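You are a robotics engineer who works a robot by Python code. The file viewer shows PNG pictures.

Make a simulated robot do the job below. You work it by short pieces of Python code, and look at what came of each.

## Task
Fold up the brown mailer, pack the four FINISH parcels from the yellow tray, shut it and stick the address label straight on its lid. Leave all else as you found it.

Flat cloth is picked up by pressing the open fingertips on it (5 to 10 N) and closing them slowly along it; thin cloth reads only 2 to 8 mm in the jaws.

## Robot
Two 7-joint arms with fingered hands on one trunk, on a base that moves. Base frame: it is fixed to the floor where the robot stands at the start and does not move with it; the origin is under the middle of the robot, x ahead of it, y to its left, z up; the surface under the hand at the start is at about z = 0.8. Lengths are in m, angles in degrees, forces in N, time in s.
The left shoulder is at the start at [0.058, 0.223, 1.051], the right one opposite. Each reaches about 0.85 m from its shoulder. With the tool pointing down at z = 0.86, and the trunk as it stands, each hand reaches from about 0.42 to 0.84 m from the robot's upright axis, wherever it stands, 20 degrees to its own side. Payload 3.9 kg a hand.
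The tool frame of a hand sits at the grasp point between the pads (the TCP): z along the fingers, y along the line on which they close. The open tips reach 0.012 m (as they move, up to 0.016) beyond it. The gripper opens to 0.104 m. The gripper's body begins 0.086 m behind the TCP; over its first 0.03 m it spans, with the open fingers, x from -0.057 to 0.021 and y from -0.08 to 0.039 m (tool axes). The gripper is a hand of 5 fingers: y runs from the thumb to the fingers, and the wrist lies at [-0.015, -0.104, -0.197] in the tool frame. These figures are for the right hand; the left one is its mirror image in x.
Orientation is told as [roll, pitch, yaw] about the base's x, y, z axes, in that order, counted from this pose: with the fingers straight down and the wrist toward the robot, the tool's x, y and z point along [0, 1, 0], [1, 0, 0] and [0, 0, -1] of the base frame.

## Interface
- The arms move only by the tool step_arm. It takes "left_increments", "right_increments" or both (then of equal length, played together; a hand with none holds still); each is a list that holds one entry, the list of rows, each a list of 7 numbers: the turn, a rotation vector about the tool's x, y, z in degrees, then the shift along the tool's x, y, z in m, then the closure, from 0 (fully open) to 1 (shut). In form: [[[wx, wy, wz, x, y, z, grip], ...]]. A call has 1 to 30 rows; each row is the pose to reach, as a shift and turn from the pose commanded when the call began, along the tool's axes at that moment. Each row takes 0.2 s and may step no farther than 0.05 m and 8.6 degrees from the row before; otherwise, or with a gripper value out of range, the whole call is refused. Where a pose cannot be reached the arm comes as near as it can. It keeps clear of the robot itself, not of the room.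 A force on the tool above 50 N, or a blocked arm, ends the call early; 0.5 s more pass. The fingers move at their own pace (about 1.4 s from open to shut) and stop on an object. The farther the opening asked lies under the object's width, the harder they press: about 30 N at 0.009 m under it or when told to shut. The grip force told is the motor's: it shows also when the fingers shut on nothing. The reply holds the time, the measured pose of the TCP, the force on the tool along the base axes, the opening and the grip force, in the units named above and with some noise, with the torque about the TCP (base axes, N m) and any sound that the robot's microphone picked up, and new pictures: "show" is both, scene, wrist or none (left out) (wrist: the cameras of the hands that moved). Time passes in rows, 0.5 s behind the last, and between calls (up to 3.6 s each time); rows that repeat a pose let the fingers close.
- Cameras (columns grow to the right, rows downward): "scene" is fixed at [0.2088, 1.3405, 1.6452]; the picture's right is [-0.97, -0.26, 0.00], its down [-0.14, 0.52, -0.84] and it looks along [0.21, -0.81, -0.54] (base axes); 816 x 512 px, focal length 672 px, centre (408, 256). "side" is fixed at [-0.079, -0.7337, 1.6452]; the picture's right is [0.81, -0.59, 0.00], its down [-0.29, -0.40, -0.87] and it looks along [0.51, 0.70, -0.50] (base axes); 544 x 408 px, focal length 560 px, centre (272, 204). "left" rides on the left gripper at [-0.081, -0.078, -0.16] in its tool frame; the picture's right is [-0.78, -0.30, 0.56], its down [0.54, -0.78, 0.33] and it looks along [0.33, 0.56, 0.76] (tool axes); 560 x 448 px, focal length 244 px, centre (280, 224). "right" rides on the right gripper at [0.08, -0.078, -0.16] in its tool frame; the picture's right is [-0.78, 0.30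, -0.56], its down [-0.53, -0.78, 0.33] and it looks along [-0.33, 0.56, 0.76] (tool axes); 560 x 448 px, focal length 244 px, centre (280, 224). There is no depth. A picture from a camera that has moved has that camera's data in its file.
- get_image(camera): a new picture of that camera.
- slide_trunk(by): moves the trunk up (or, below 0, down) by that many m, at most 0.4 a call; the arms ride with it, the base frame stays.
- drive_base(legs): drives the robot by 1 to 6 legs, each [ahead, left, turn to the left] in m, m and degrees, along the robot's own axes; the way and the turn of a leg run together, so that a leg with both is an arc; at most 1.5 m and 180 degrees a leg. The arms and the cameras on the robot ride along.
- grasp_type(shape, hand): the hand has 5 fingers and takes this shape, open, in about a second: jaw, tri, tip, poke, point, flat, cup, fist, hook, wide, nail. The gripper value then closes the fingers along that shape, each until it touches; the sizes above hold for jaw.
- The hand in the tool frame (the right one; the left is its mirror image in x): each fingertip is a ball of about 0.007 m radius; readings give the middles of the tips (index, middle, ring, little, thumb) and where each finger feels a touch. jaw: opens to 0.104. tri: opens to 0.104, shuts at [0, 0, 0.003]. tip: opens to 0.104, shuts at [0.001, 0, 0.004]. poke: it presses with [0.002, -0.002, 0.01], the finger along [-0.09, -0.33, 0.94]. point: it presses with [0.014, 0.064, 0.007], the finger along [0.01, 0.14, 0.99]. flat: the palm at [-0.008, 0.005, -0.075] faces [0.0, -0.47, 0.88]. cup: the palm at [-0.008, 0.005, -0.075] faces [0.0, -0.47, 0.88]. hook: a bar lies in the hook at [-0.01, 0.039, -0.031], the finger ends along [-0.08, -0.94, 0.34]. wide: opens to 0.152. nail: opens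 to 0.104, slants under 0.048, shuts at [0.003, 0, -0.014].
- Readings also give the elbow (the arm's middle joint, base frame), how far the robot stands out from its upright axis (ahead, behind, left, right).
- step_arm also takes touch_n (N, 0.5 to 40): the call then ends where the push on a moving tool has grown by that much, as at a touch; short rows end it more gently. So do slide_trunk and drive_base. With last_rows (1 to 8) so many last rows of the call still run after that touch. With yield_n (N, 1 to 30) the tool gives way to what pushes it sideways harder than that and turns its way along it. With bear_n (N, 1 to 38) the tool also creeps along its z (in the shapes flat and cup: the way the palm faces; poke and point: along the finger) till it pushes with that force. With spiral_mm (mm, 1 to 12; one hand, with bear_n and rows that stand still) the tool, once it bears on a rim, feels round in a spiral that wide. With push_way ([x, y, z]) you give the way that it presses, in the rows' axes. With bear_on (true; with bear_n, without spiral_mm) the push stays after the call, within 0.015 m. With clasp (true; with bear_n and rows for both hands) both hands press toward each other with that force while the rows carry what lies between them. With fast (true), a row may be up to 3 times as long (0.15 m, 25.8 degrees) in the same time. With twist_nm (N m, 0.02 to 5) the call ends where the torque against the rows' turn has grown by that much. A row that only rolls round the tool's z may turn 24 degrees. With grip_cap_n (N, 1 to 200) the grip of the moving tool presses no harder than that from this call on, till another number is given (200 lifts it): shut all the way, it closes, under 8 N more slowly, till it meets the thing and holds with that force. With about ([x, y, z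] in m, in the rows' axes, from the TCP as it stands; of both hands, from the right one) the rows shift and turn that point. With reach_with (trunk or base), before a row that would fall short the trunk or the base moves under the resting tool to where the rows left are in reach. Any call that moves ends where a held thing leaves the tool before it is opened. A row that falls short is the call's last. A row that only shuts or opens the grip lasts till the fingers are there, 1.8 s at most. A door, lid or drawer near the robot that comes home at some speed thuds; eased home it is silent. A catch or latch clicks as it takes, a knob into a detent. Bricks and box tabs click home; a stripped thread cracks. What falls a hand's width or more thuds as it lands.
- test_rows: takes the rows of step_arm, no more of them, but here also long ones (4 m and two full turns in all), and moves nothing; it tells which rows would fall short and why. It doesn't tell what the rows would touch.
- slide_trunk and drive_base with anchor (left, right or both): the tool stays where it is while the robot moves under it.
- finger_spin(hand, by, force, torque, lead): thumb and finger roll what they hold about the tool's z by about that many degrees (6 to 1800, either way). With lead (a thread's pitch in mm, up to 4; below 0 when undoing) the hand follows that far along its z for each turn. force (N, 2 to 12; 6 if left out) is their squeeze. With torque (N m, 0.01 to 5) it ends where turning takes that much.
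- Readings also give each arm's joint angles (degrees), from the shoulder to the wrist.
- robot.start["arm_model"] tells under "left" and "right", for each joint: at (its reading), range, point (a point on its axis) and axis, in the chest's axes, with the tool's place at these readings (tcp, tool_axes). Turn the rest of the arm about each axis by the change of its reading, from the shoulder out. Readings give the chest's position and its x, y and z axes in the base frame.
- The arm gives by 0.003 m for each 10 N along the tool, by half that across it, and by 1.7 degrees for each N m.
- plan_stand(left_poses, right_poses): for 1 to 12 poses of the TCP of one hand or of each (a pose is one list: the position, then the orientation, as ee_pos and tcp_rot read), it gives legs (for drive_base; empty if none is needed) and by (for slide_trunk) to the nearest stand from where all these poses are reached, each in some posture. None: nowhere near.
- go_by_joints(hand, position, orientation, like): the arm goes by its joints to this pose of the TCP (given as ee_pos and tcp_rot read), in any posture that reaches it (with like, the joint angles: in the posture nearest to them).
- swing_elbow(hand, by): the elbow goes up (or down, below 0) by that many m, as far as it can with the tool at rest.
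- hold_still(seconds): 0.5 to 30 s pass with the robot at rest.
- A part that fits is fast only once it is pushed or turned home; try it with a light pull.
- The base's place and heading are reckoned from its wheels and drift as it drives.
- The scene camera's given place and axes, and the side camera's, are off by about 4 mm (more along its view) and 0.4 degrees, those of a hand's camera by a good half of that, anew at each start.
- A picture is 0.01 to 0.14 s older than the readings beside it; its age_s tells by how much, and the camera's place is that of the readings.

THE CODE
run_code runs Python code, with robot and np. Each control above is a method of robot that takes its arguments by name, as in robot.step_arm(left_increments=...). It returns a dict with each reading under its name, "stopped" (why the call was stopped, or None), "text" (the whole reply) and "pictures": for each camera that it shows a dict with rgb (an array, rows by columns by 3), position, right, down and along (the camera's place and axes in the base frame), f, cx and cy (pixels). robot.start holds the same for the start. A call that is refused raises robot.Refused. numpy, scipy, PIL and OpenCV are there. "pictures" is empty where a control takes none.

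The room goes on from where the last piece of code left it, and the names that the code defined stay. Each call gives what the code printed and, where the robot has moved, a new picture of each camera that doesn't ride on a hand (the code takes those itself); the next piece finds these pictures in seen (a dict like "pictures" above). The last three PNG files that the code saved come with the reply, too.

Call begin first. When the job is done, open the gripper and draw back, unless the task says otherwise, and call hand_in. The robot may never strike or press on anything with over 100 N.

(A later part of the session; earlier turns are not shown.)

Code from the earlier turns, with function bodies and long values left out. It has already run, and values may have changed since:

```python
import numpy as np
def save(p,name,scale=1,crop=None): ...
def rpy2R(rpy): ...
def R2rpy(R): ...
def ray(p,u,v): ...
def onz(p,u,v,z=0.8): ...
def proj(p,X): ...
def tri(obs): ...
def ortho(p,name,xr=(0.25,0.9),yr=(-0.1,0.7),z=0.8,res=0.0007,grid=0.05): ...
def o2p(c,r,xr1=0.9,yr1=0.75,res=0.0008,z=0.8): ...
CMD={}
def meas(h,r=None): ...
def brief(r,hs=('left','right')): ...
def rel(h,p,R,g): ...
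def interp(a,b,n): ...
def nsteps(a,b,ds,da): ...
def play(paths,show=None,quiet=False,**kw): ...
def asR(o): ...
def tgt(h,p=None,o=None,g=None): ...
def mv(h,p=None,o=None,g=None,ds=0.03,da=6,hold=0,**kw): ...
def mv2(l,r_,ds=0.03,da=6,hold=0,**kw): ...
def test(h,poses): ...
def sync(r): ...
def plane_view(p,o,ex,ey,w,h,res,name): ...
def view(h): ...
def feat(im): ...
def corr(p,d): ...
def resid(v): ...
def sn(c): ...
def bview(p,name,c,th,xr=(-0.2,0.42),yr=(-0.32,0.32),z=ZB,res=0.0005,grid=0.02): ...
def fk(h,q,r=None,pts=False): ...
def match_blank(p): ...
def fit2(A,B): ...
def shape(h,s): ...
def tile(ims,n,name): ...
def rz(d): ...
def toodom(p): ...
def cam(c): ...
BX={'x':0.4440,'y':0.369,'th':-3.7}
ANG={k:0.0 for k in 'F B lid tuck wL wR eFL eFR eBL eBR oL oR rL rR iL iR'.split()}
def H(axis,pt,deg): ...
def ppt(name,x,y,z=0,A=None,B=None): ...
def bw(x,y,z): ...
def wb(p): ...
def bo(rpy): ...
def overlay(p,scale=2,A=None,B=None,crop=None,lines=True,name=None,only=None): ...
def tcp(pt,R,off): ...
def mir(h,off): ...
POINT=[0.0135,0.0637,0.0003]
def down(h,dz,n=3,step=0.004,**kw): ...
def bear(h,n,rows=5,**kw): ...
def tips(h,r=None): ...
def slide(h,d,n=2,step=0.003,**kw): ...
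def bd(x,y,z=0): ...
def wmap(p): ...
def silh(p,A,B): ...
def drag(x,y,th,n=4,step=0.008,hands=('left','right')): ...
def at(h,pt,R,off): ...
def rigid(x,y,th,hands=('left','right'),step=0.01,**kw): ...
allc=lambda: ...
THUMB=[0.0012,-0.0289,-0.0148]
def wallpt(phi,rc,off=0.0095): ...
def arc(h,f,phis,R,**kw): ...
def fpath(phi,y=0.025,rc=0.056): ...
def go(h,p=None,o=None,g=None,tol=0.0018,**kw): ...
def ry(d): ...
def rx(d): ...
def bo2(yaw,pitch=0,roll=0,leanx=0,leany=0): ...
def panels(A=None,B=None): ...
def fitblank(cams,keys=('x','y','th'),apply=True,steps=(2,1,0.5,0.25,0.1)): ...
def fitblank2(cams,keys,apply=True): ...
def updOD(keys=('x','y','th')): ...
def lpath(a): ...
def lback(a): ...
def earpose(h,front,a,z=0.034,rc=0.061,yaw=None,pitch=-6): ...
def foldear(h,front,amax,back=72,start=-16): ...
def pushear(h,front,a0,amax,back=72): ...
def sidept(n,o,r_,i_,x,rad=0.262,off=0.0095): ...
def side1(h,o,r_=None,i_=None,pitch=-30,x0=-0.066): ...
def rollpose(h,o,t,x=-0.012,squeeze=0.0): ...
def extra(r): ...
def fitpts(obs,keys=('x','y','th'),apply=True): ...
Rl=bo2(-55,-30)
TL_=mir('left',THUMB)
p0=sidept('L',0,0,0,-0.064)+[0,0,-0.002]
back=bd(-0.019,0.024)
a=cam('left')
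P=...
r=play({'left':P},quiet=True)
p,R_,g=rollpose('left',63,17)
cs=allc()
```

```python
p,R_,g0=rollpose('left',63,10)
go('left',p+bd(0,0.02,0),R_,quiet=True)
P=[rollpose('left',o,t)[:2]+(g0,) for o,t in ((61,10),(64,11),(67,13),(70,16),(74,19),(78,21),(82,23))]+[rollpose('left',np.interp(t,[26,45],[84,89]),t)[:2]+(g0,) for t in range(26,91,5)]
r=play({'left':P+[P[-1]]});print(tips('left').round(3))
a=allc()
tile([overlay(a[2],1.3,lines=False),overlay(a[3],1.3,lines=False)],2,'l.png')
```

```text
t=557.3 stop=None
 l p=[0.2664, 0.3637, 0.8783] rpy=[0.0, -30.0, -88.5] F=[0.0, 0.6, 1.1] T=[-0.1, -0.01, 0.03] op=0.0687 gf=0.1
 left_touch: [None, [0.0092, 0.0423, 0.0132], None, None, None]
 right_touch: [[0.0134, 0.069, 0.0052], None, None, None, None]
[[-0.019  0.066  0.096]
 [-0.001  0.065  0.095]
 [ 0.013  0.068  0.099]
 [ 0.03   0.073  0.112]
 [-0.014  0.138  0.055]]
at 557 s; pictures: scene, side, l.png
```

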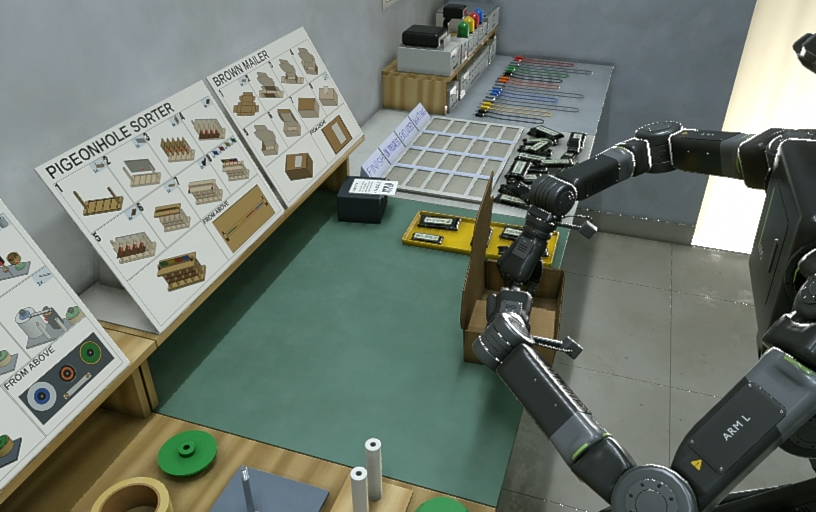

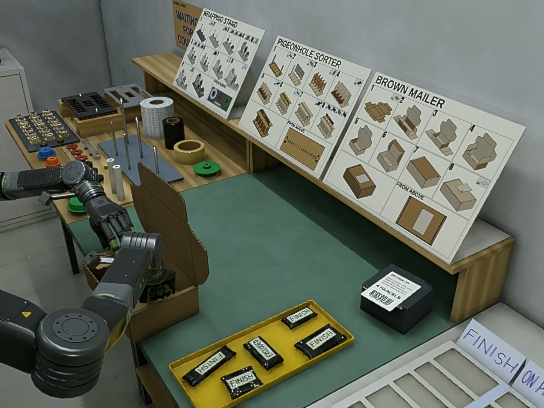

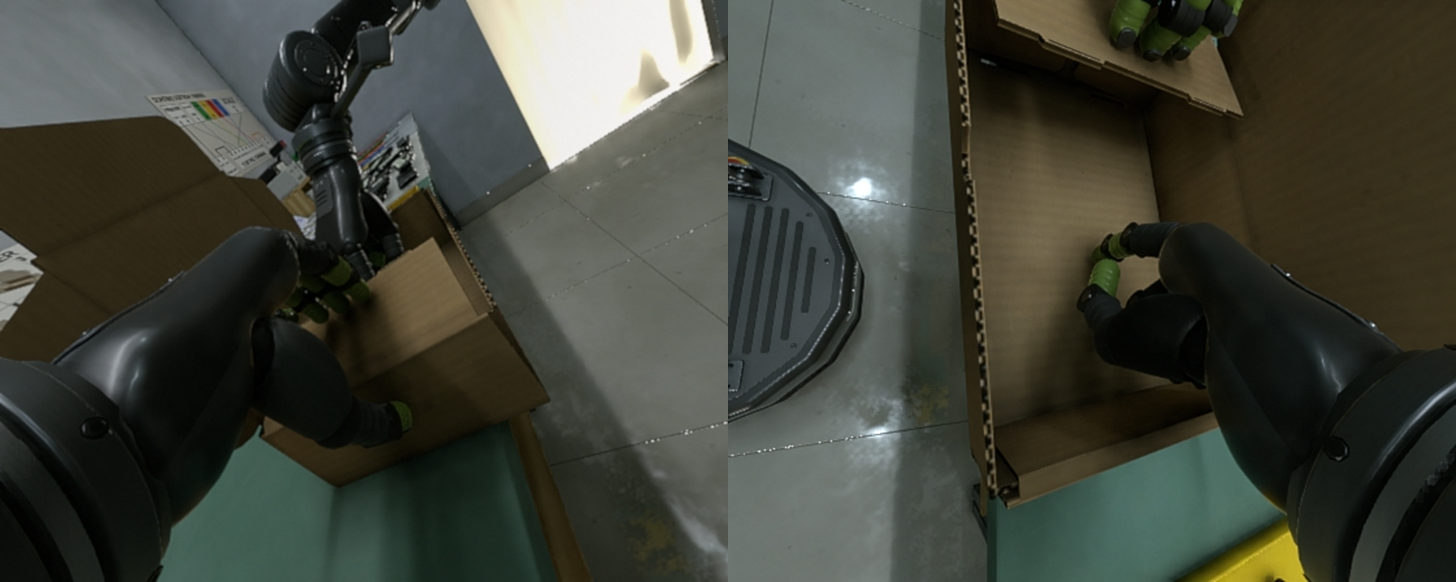

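```python
r=play({'left':[rollpose('left',90,t) for t in list(range(94,167,4))+[166,166]]});extra(r);print(tips('left').round(3))
a=cam('right')
r=mv('left',g=0.74,hold=2,quiet=True)
R_=bo2(-89,0)
r=mv('left',tcp(bw(-0.010,0.115,0.019),R_,[0,0,0.004]),R_,ds=0.004,da=2);print(tips('left').round(3))
r=mv('left',g=1.0,hold=4,grip_cap_n=200);extra(r);print(tips('left').round(3))
b=cam('right')
tile([overlay(x,3,crop=(160,0,410,150),lines=False) for x in (a,b)],2,'r.png')
```

```text
t=562.0 stop=None
 l p=[0.2684, 0.3744, 0.84] rpy=[-0.2, 1.7, -88.6] F=[0.2, -3.5, 0.2] T=[-0.04, 0.01, 0.01] op=0.0302 gf=4.6
 left_touch: [[-0.0058, 0.0178, 0.0068], [0.0111, 0.0193, 0.0065], None, None, [-0.0015, -0.0117, 0.0021]]
 right_touch: [[0.0134, 0.0695, 0.0052], None, None, None, None]
[[-0.017  0.091  0.035]
 [ 0.     0.091  0.034]
 [ 0.015  0.087  0.04 ]
 [ 0.031  0.094  0.051]
 [-0.013  0.133  0.039]]
t=565.1 stop=stopped in row 1 (left hand): the held thing left the tool; the commanded pose is now the measured one
 l p=[0.2673, 0.3759, 0.8404] rpy=[-0.1, 1.7, -88.6] F=[-0.3, -0.9, 1.1] T=[-0.04, 0.02, -0.01] op=0.0254 gf=0.0
 left_touch: [[-0.0062, 0.0152, 0.0068], [0.0102, 0.0152, 0.0068], None, None, None]
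 right_touch: [[0.0127, 0.0686, 0.0046], None, None, None, None]
[[-0.019  0.094  0.036]
 [-0.001  0.094  0.035]
 [ 0.015  0.095  0.04 ]
 [ 0.032  0.093  0.052]
 [-0.013  0.137  0.037]]
t=566.9 stop=None
 l p=[0.2677, 0.3779, 0.8403] rpy=[-0.3, 1.7, -88.5] F=[-0.5, 5.3, 0.5] T=[-0.06, 0.03, -0.04] op=0.0167 gf=30.7
 left_touch: [[-0.0076, 0.0102, 0.0038], [0.0106, 0.0107, 0.0044], [0.0273, 0.0096, 0.0008], None, [0.0003, -0.0078, 0.0015]]
 right_touch: [[0.0131, 0.0682, 0.0062], None, None, None, None]
[[-0.019  0.104  0.038]
 [-0.001  0.103  0.037]
 [ 0.015  0.103  0.041]
 [ 0.031  0.101  0.051]
 [-0.012  0.131  0.039]]
at 567 s; pictures: scene, side, r.png
```

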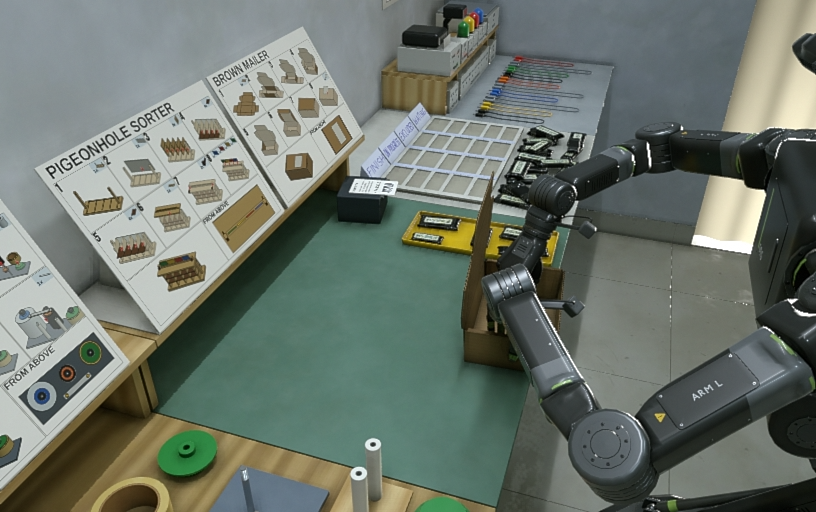

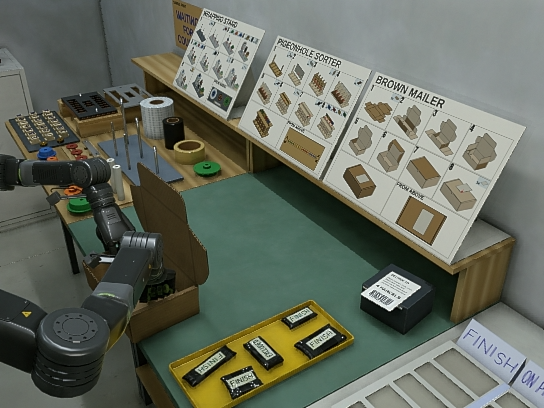

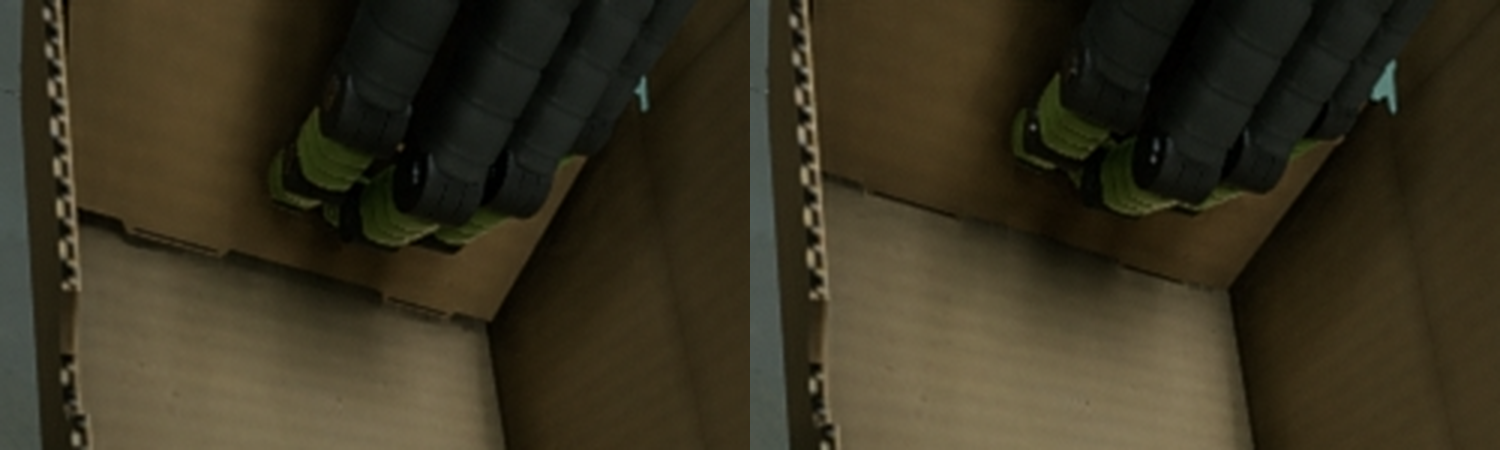

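```python
r=mv('left',g=0.72,hold=3,quiet=True)
r=mv('left',tcp(bw(-0.010,0.116,0.019),R_,[0,0,0.004]),R_,ds=0.004,da=2);print(tips('left').round(3))
if not r['stopped']:
    r=mv('left',g=1.0,hold=4,grip_cap_n=200);extra(r);print(tips('left').round(3))
a=cam('right')
if r['left_opening']<0.011:
    r=mv('left',g=0.55,hold=3);extra(r)
b=cam('right')
tile([overlay(x,3,crop=(160,0,410,150),lines=False) for x in (a,b)],2,'r.png')
```

```text
t=574.2 stop=None
 l p=[0.2693, 0.3742, 0.8245] rpy=[0.2, 0.3, -88.0] F=[0.0, -0.6, 0.0] T=[-0.01, 0.0, -0.01] op=0.0304 gf=0.0
 right_touch: [[0.0133, 0.0691, 0.0046], None, None, None, None]
[[-0.016  0.093  0.02 ]
 [ 0.002  0.093  0.02 ]
 [ 0.017  0.092  0.024]
 [ 0.034  0.09   0.037]
 [-0.011  0.137  0.023]]
t=576.6 stop=None
 l p=[0.2693, 0.3744, 0.8242] rpy=[0.0, 0.3, -88.5] F=[-1.0, 1.3, 0.2] T=[0.05, -0.05, -0.32] op=0.0011 gf=29.6
 left_touch: [[-0.0065, 0.0009, 0.0033], [0.0112, 0.0012, 0.0044], [0.0278, 0.0014, 0.001], [0.0427, 0.001, -0.0126], [-0.0004, -0.0085, 0.0034]]
 right_touch: [[0.0126, 0.0682, 0.0055], None, None, None, None]
[[-0.017  0.109  0.021]
 [ 0.003  0.109  0.022]
 [ 0.017  0.109  0.023]
 [ 0.032  0.109  0.036]
 [-0.01   0.127  0.021]]
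t=578.9 stop=None
 l p=[0.2696, 0.3739, 0.8244] rpy=[0.1, 0.1, -88.0] F=[0.1, -0.5, -0.9] T=[0.01, -0.02, 0.04] op=0.0466 gf=0.0
 right_touch: [[0.0136, 0.0693, 0.0049], None, None, None, None]
at 579 s; pictures: scene, side, r.png
```

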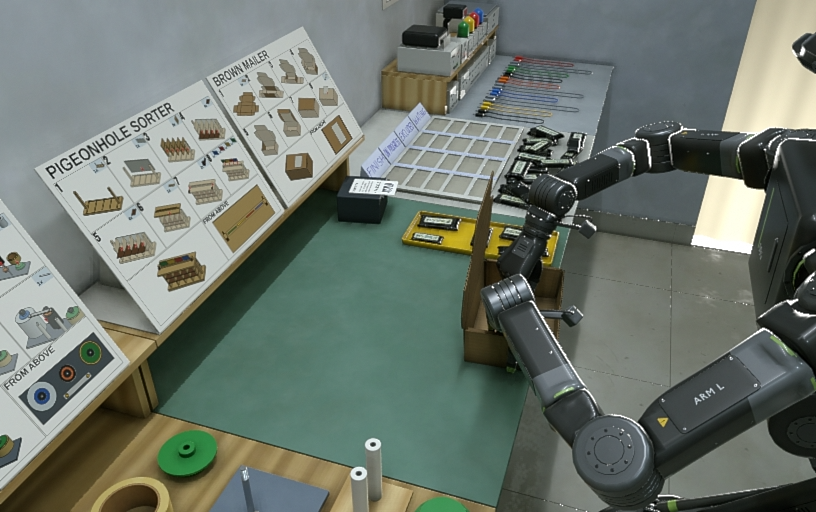

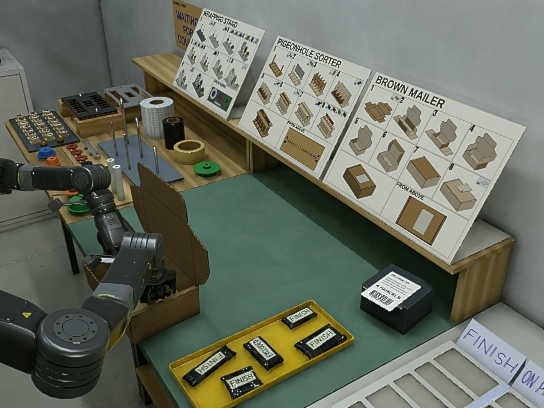

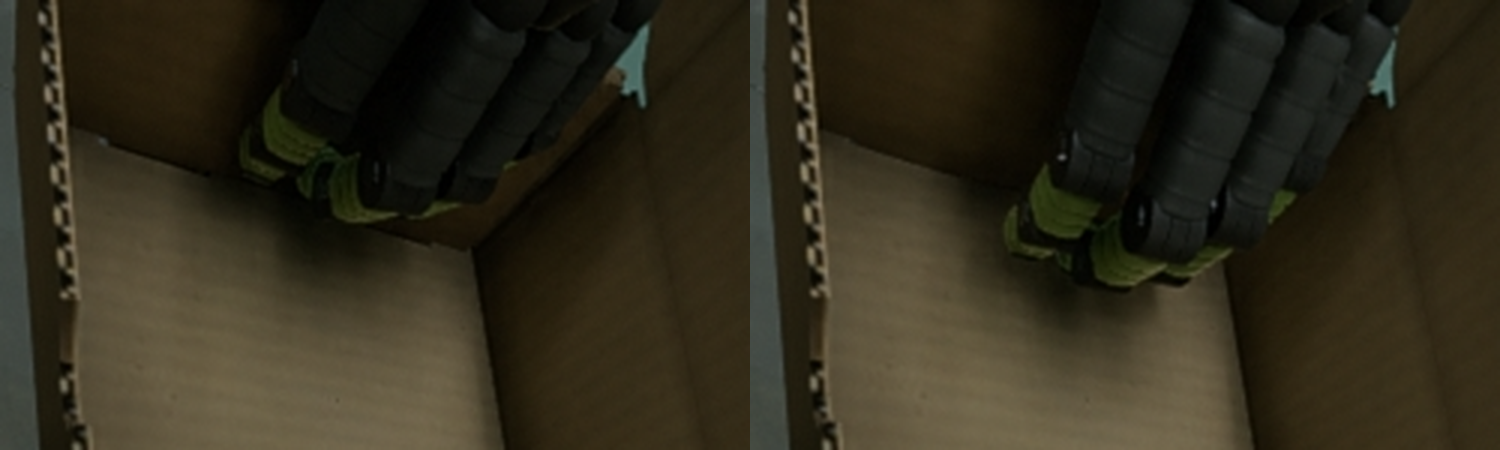

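```python
HEARD=[]
_play=play
def play(paths,show=None,quiet=False,**kw):
    r=_play(paths,show=show,quiet=quiet,**kw)
    if 'heard' in r: HEARD.append((r['clock'],r['heard']));print('HEARD',r['heard'])
    return r
r=robot.hold_still(seconds=1);extra(r)
go('left',CMD['left'][0]+[0,0,0.09],quiet=True)
go('left',bw(-0.03,0.17,0.13),bo2(-65,10),0.0,quiet=True)
cs=allc();ANG.update(oL=88,rL=91,iL=91,eFL=90,eBL=90)
overlay(cs[3],6,crop=(160,0,400,130),lines=False,name='r.png');overlay(cs[2],2,name='l.png');overlay(cs[0],6,crop=(440,230,600,400),lines=False,name='s.png')
```

```text
at 584 s; pictures: scene, side, r.png, l.png, s.png
```

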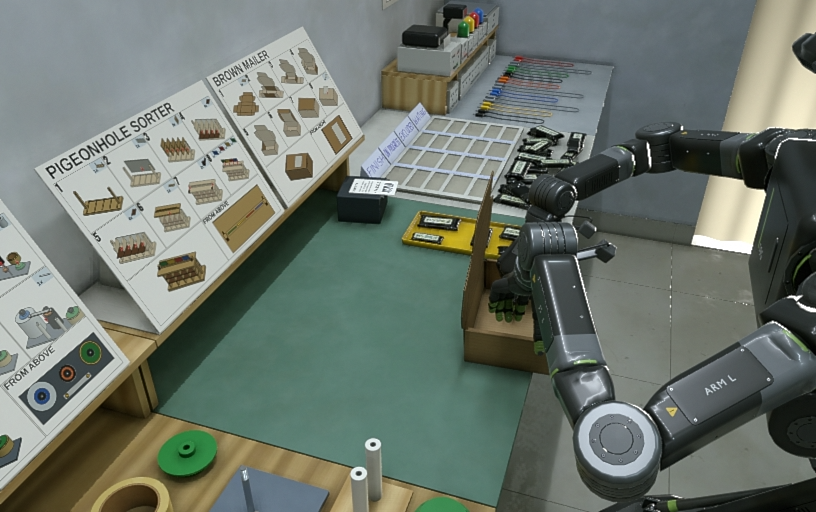

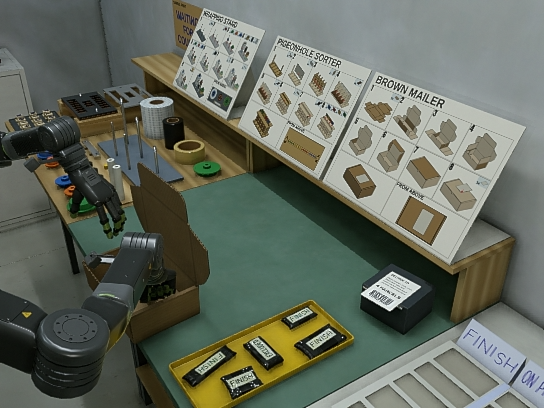

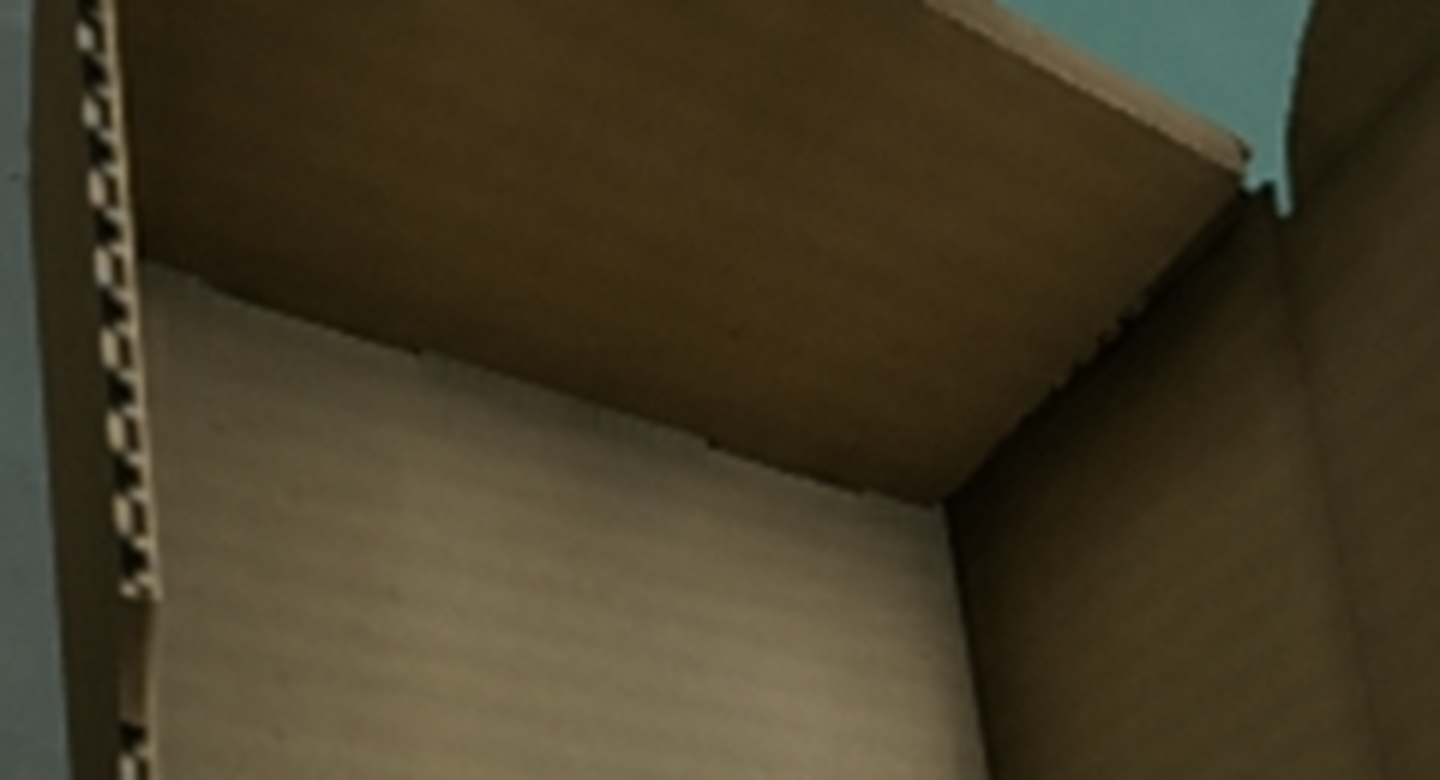

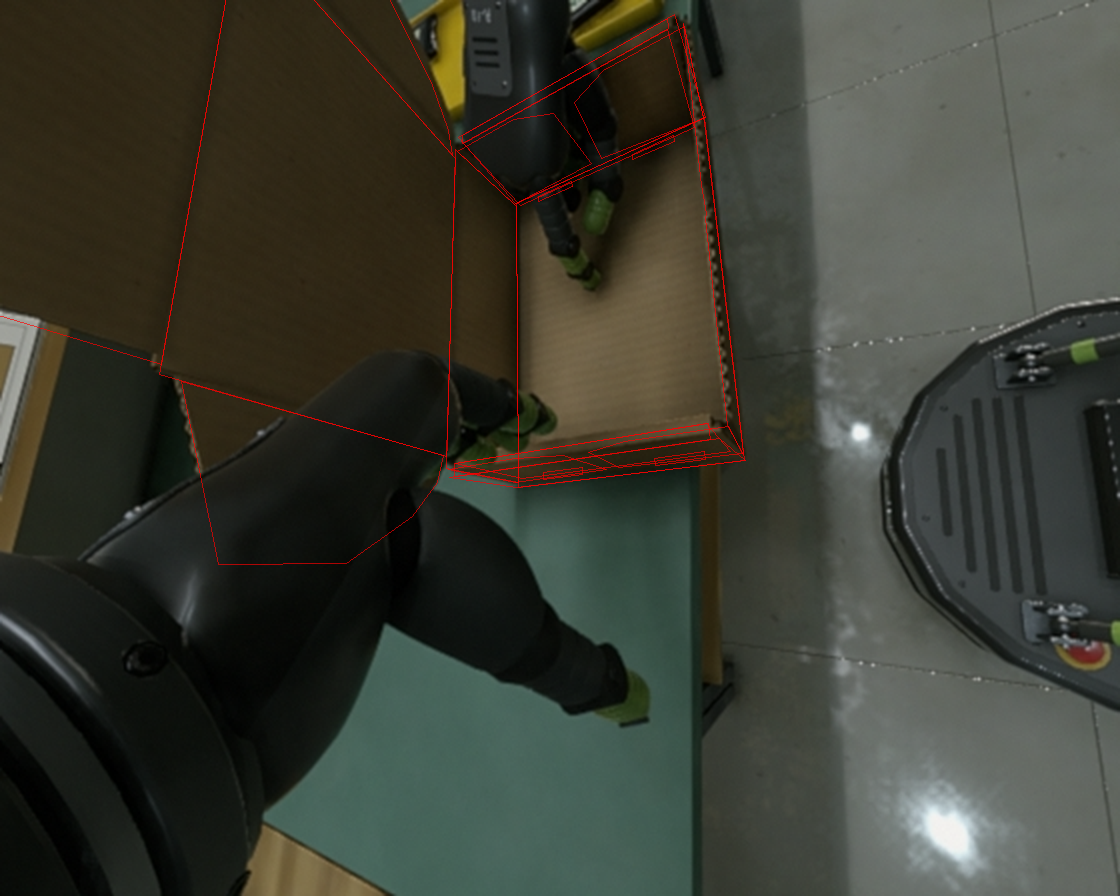

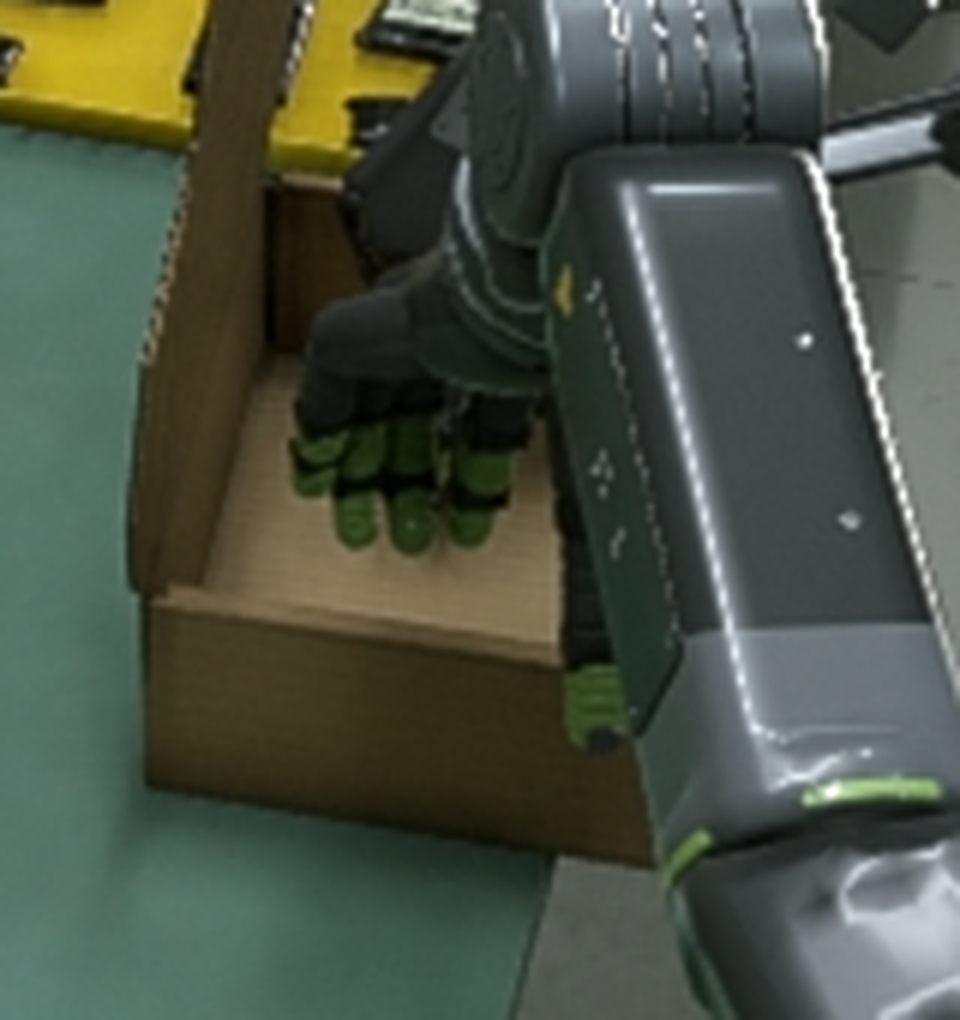

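```python
R_=bo2(-89,0)
go('left',bw(-0.035,0.118,0.12),R_,0.62,quiet=True)
go('left',bw(-0.035,0.118,0.024),R_,ds=0.012,quiet=True)
r=mv('left',g=1.0,hold=3,grip_cap_n=15);extra(r)
a=cam('right')
r=mv('left',CMD['left'][0]+[0,0,-0.004],ds=0.001,hold=2);extra(r)
b=cam('right')
r=mv('left',g=0.62,hold=3);extra(r)
c=cam('right')
tile([overlay(x,5,crop=(160,20,400,100),lines=False) for x in (a,b,c)],1,'r.png')
```

```text
t=590.0 stop=None
 l p=[0.2434, 0.378, 0.8237] rpy=[-0.1, -0.1, -88.4] F=[0.7, -2.6, -0.2] T=[-0.01, -0.01, -0.13] op=0.0030 gf=14.9
 left_touch: [[-0.0073, 0.0031, 0.0045], [0.0106, 0.0026, 0.0042], [0.0264, 0.0032, 0.0007], [0.0415, 0.0033, -0.0126], [-0.0011, -0.0067, 0.0031]]
 right_touch: [[0.0137, 0.0686, 0.0049], None, None, None, None]
t=591.4 stop=None
 l p=[0.2437, 0.3782, 0.8232] rpy=[0.1, -0.3, -88.4] F=[-1.3, -2.7, 6.1] T=[0.03, -0.03, -0.13] op=0.0029 gf=15.0
 left_touch: [[-0.0075, 0.0027, 0.0039], [0.0113, 0.0032, 0.0038], [0.0276, 0.0028, 0.001], [0.0417, 0.0034, -0.0122], [-0.0006, -0.0071, 0.0032]]
 right_touch: [[0.0126, 0.0697, 0.0045], None, None, None, None]
t=594.5 stop=None
 l p=[0.2436, 0.3781, 0.8233] rpy=[0.0, -0.3, -88.8] F=[0.6, 0.8, 0.6] T=[-0.02, -0.02, -0.03] op=0.0373 gf=0.0
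 right_touch: [[0.0127, 0.0679, 0.0047], None, None, None, None]
at 595 s; pictures: scene, side, r.png
```

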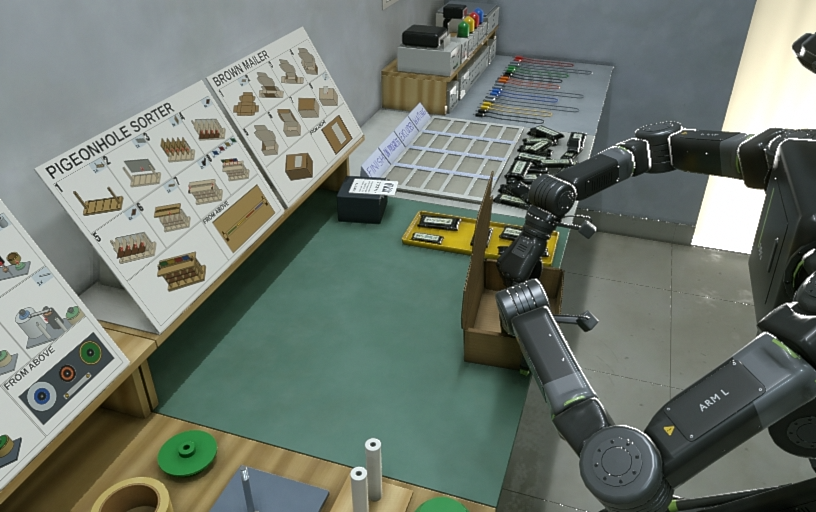

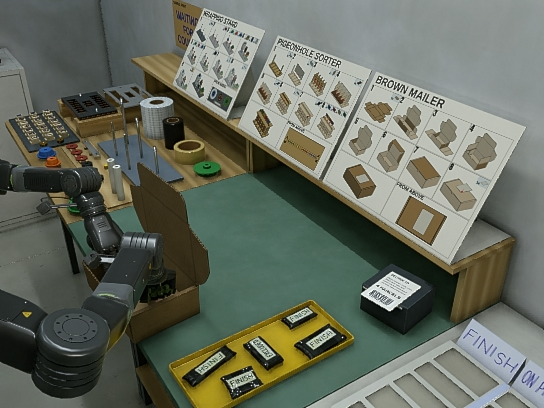

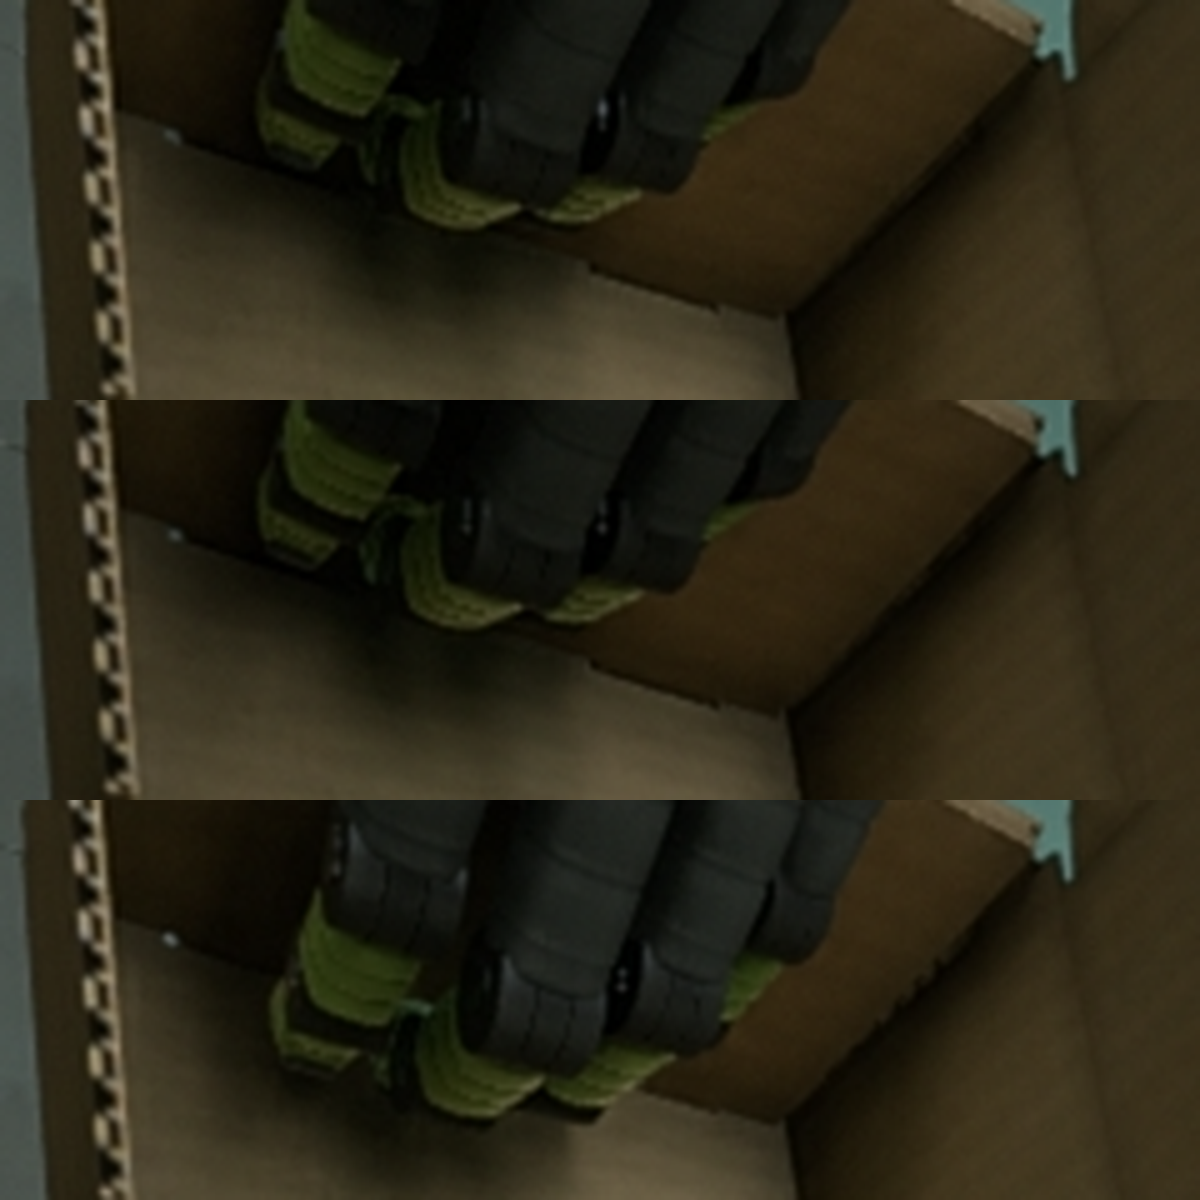

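```python
go('left',bw(-0.015,0.119,0.045),bo2(-89,0),ds=0.01,quiet=True)
CMD['right']=meas('right');go('right',CMD['right'][0]+[0,0,0.11],quiet=True)
R_=bo2(89,0)
go('right',bw(-0.015,-0.12,0.13),R_,quiet=True);shape('right','jaw');mv('right',g=0.6,hold=2,quiet=True)
cs=allc();fitblank(cs,apply=False)
overlay(cs[2],2,name='l.png');overlay(cs[3],2,name='r.png')
go('right',bw(-0.015,-0.12,0.045),R_,ds=0.015,quiet=True)
mv2((None,None,1.0),(None,None,1.0),hold=2,grip_cap_n=12)
print(test('left',[(CMD['left'][0]+[0.09,0,0],CMD['left'][1])]),test('right',[(CMD['right'][0]+[0.08,0,0],CMD['right'][1])]))
```

```text
fit {'x': 0.2802, 'y': 0.263, 'th': 0.4}
t=608.6 stop=None
 l p=[0.2654, 0.3781, 0.8452] rpy=[0.1, -0.2, -88.7] F=[0.5, -2.7, 1.1] T=[0.06, 0.0, -0.21] op=0.0037 gf=12.2
 r p=[0.2692, 0.1405, 0.8449] rpy=[-0.1, 0.0, 90.2] F=[0.3, 2.2, -0.6] T=[0.0, 0.0, 0.17] op=0.0052 gf=11.7
 left_touch: [[-0.0055, 0.0009, 0.0042], [0.0116, 0.0015, 0.0033], [0.0277, 0.0012, 0.0012], [0.0428, 0.0018, -0.0104], [-0.0007, -0.0092, 0.0026]]
 right_touch: [[0.0062, 0.0033, 0.0038], [-0.0115, 0.004, 0.0038], [-0.0278, 0.0037, 0.0011], [-0.0423, 0.0045, -0.0116], [-0.0007, -0.0061, 0.0028]]
every row is in reach
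left fingertips at the last pose, as now bent (base frame): [[0.35, 0.372, 0.841], [0.367, 0.372, 0.842], [0.384, 0.372, 0.844], [0.399, 0.373, 0.856], [0.355, 0.391, 0.842]] every row is in reach
right fingertips at the last pose, as now bent (base frame): [[0.344, 0.149, 0.843], [0.361, 0.149, 0.843], [0.378, 0.149, 0.846], [0.393, 0.149, 0.859], [0.35, 0.129, 0.844]]
at 609 s; pictures: scene, side, l.png, r.png
```

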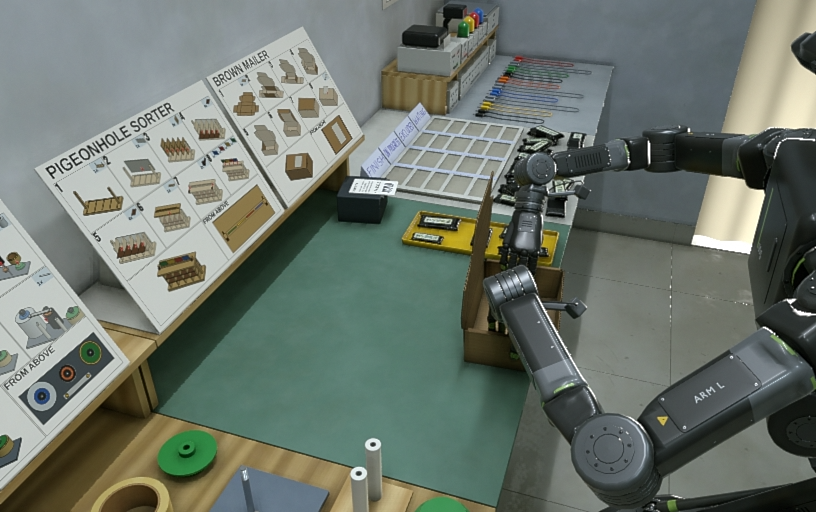

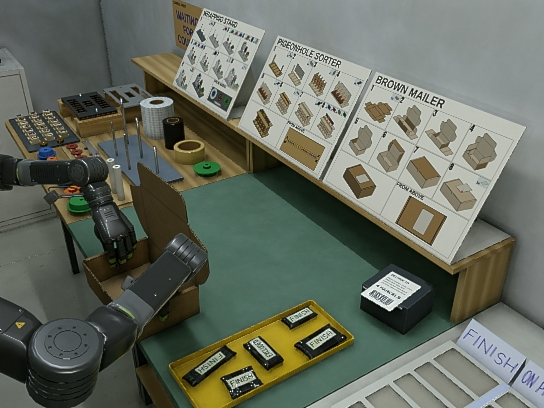

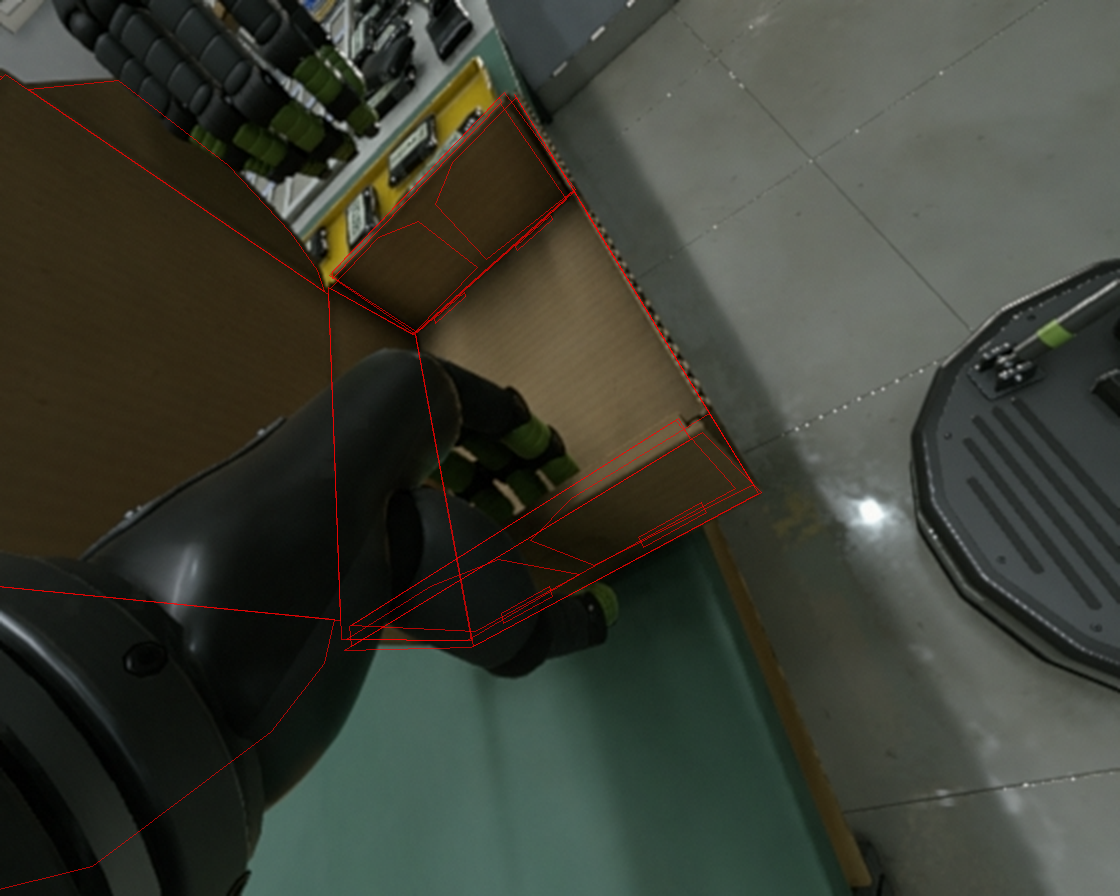

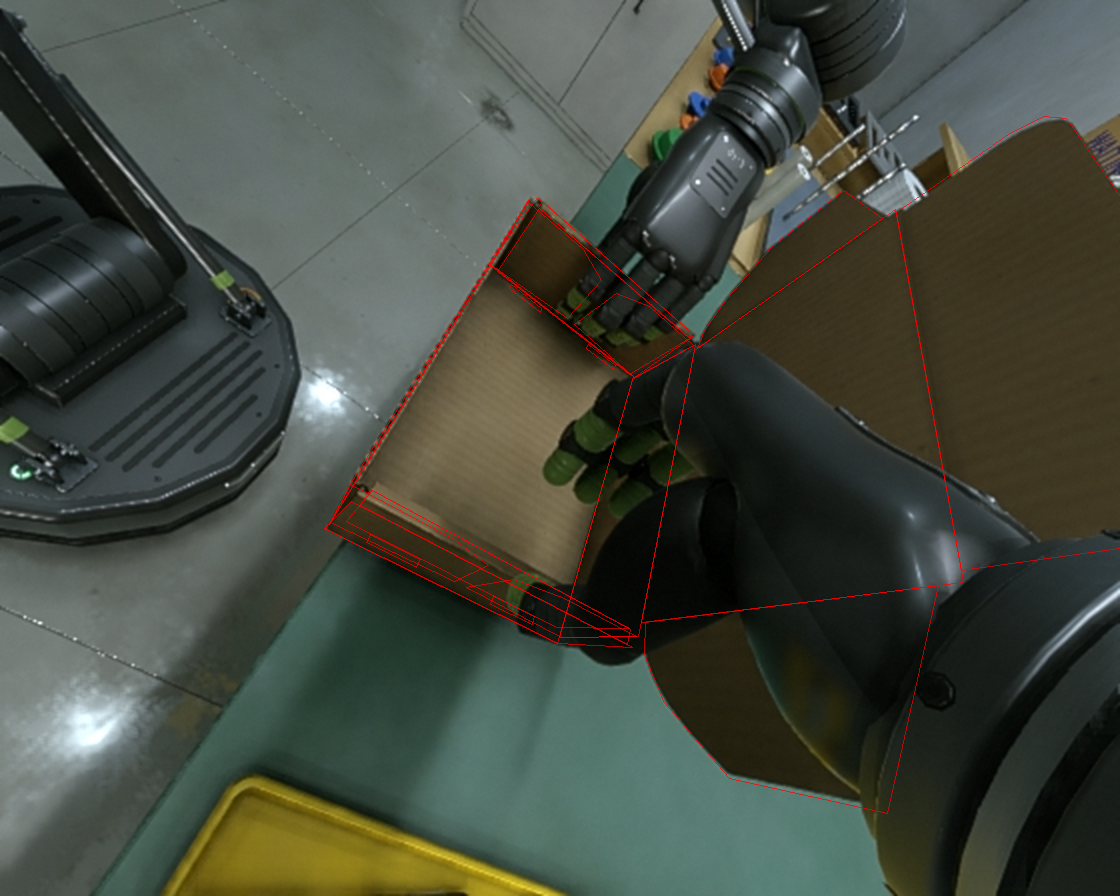

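```python
l0,r0=CMD['left'][0].copy(),CMD['right'][0].copy()
r=mv2((l0+bd(0,0.004,0.003),),(r0+bd(0,-0.004,0.003),),ds=0.001,hold=3);extra(r)
r=mv2((l0+bd(0,0.001,0.003),),(r0+bd(0,-0.001,0.003),),ds=0.001,hold=1,quiet=True)
rigid(0.365,0.27,-3.9,step=0.008)
mv2((CMD['left'][0]+[0,0,-0.003],),(CMD['right'][0]+[0,0,-0.003],),ds=0.001,quiet=True)
mv2((None,None,0.6),(None,None,0.6),hold=3,quiet=True)
mv2((CMD['left'][0]+[0,0,0.09],),(CMD['right'][0]+[0,0,0.09],),ds=0.015,quiet=True)
mv2((bw(-0.04,0.2,0.17),bo2(-60,5),0.0),(bw(-0.04,-0.2,0.17),bo2(55,5),0.0),quiet=True)
cs=allc();fitblank(cs)
overlay(cs[2],2,name='l.png',lines=False);overlay(cs[3],2,name='r.png',lines=False)
```

```text
t=610.3 stop=None
 l p=[0.2636, 0.3766, 0.8491] rpy=[-0.1, -0.5, -89.0] F=[-0.5, -8.3, -1.3] T=[-0.03, 0.05, -0.29] op=0.0022 gf=12.5
 r p=[0.2702, 0.1392, 0.8496] rpy=[-0.1, -0.2, 90.3] F=[0.4, 8.6, -0.6] T=[-0.04, 0.0, 0.18] op=0.0052 gf=12.0
 left_touch: [[-0.0072, 0.0019, 0.0056], [0.0109, 0.001, 0.0034], [0.0284, 0.0024, 0.0009], [0.0427, 0.0012, -0.0105], [-0.0001, -0.0075, 0.0034]]
 right_touch: [[0.006, 0.0051, 0.0037], [-0.0111, 0.0053, 0.0044], [-0.028, 0.0054, 0.0004], [-0.0431, 0.0049, -0.0123], [0.0, -0.0053, 0.0024]]
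t=614.0 stop=None
 l p=[0.3589, 0.3869, 0.8471] rpy=[-0.3, -0.3, -93.3] F=[-0.3, -3.5, -0.5] T=[0.07, 0.06, -0.29] op=0.0015 gf=12.2
 r p=[0.3433, 0.1519, 0.8499] rpy=[0.1, 0.0, 85.2] F=[-0.4, 4.0, -0.1] T=[0.0, -0.04, 0.17] op=0.0052 gf=11.4
 left_touch: [[-0.0076, 0.0005, 0.0053], [0.0112, 0.0013, 0.0035], [0.0276, 0.0015, 0.0003], [0.0433, 0.0, -0.0118], [0.0001, -0.0085, 0.0026]]
 right_touch: [[0.0055, 0.0041, 0.0034], [-0.0106, 0.0036, 0.0037], [-0.028, 0.005, -0.0001], [-0.0427, 0.0046, -0.0119], [0.0001, -0.0047, 0.003]]
fit {'x': 0.3667, 'y': 0.27, 'th': -4.9}
at 622 s; pictures: scene, side, l.png, r.png
```

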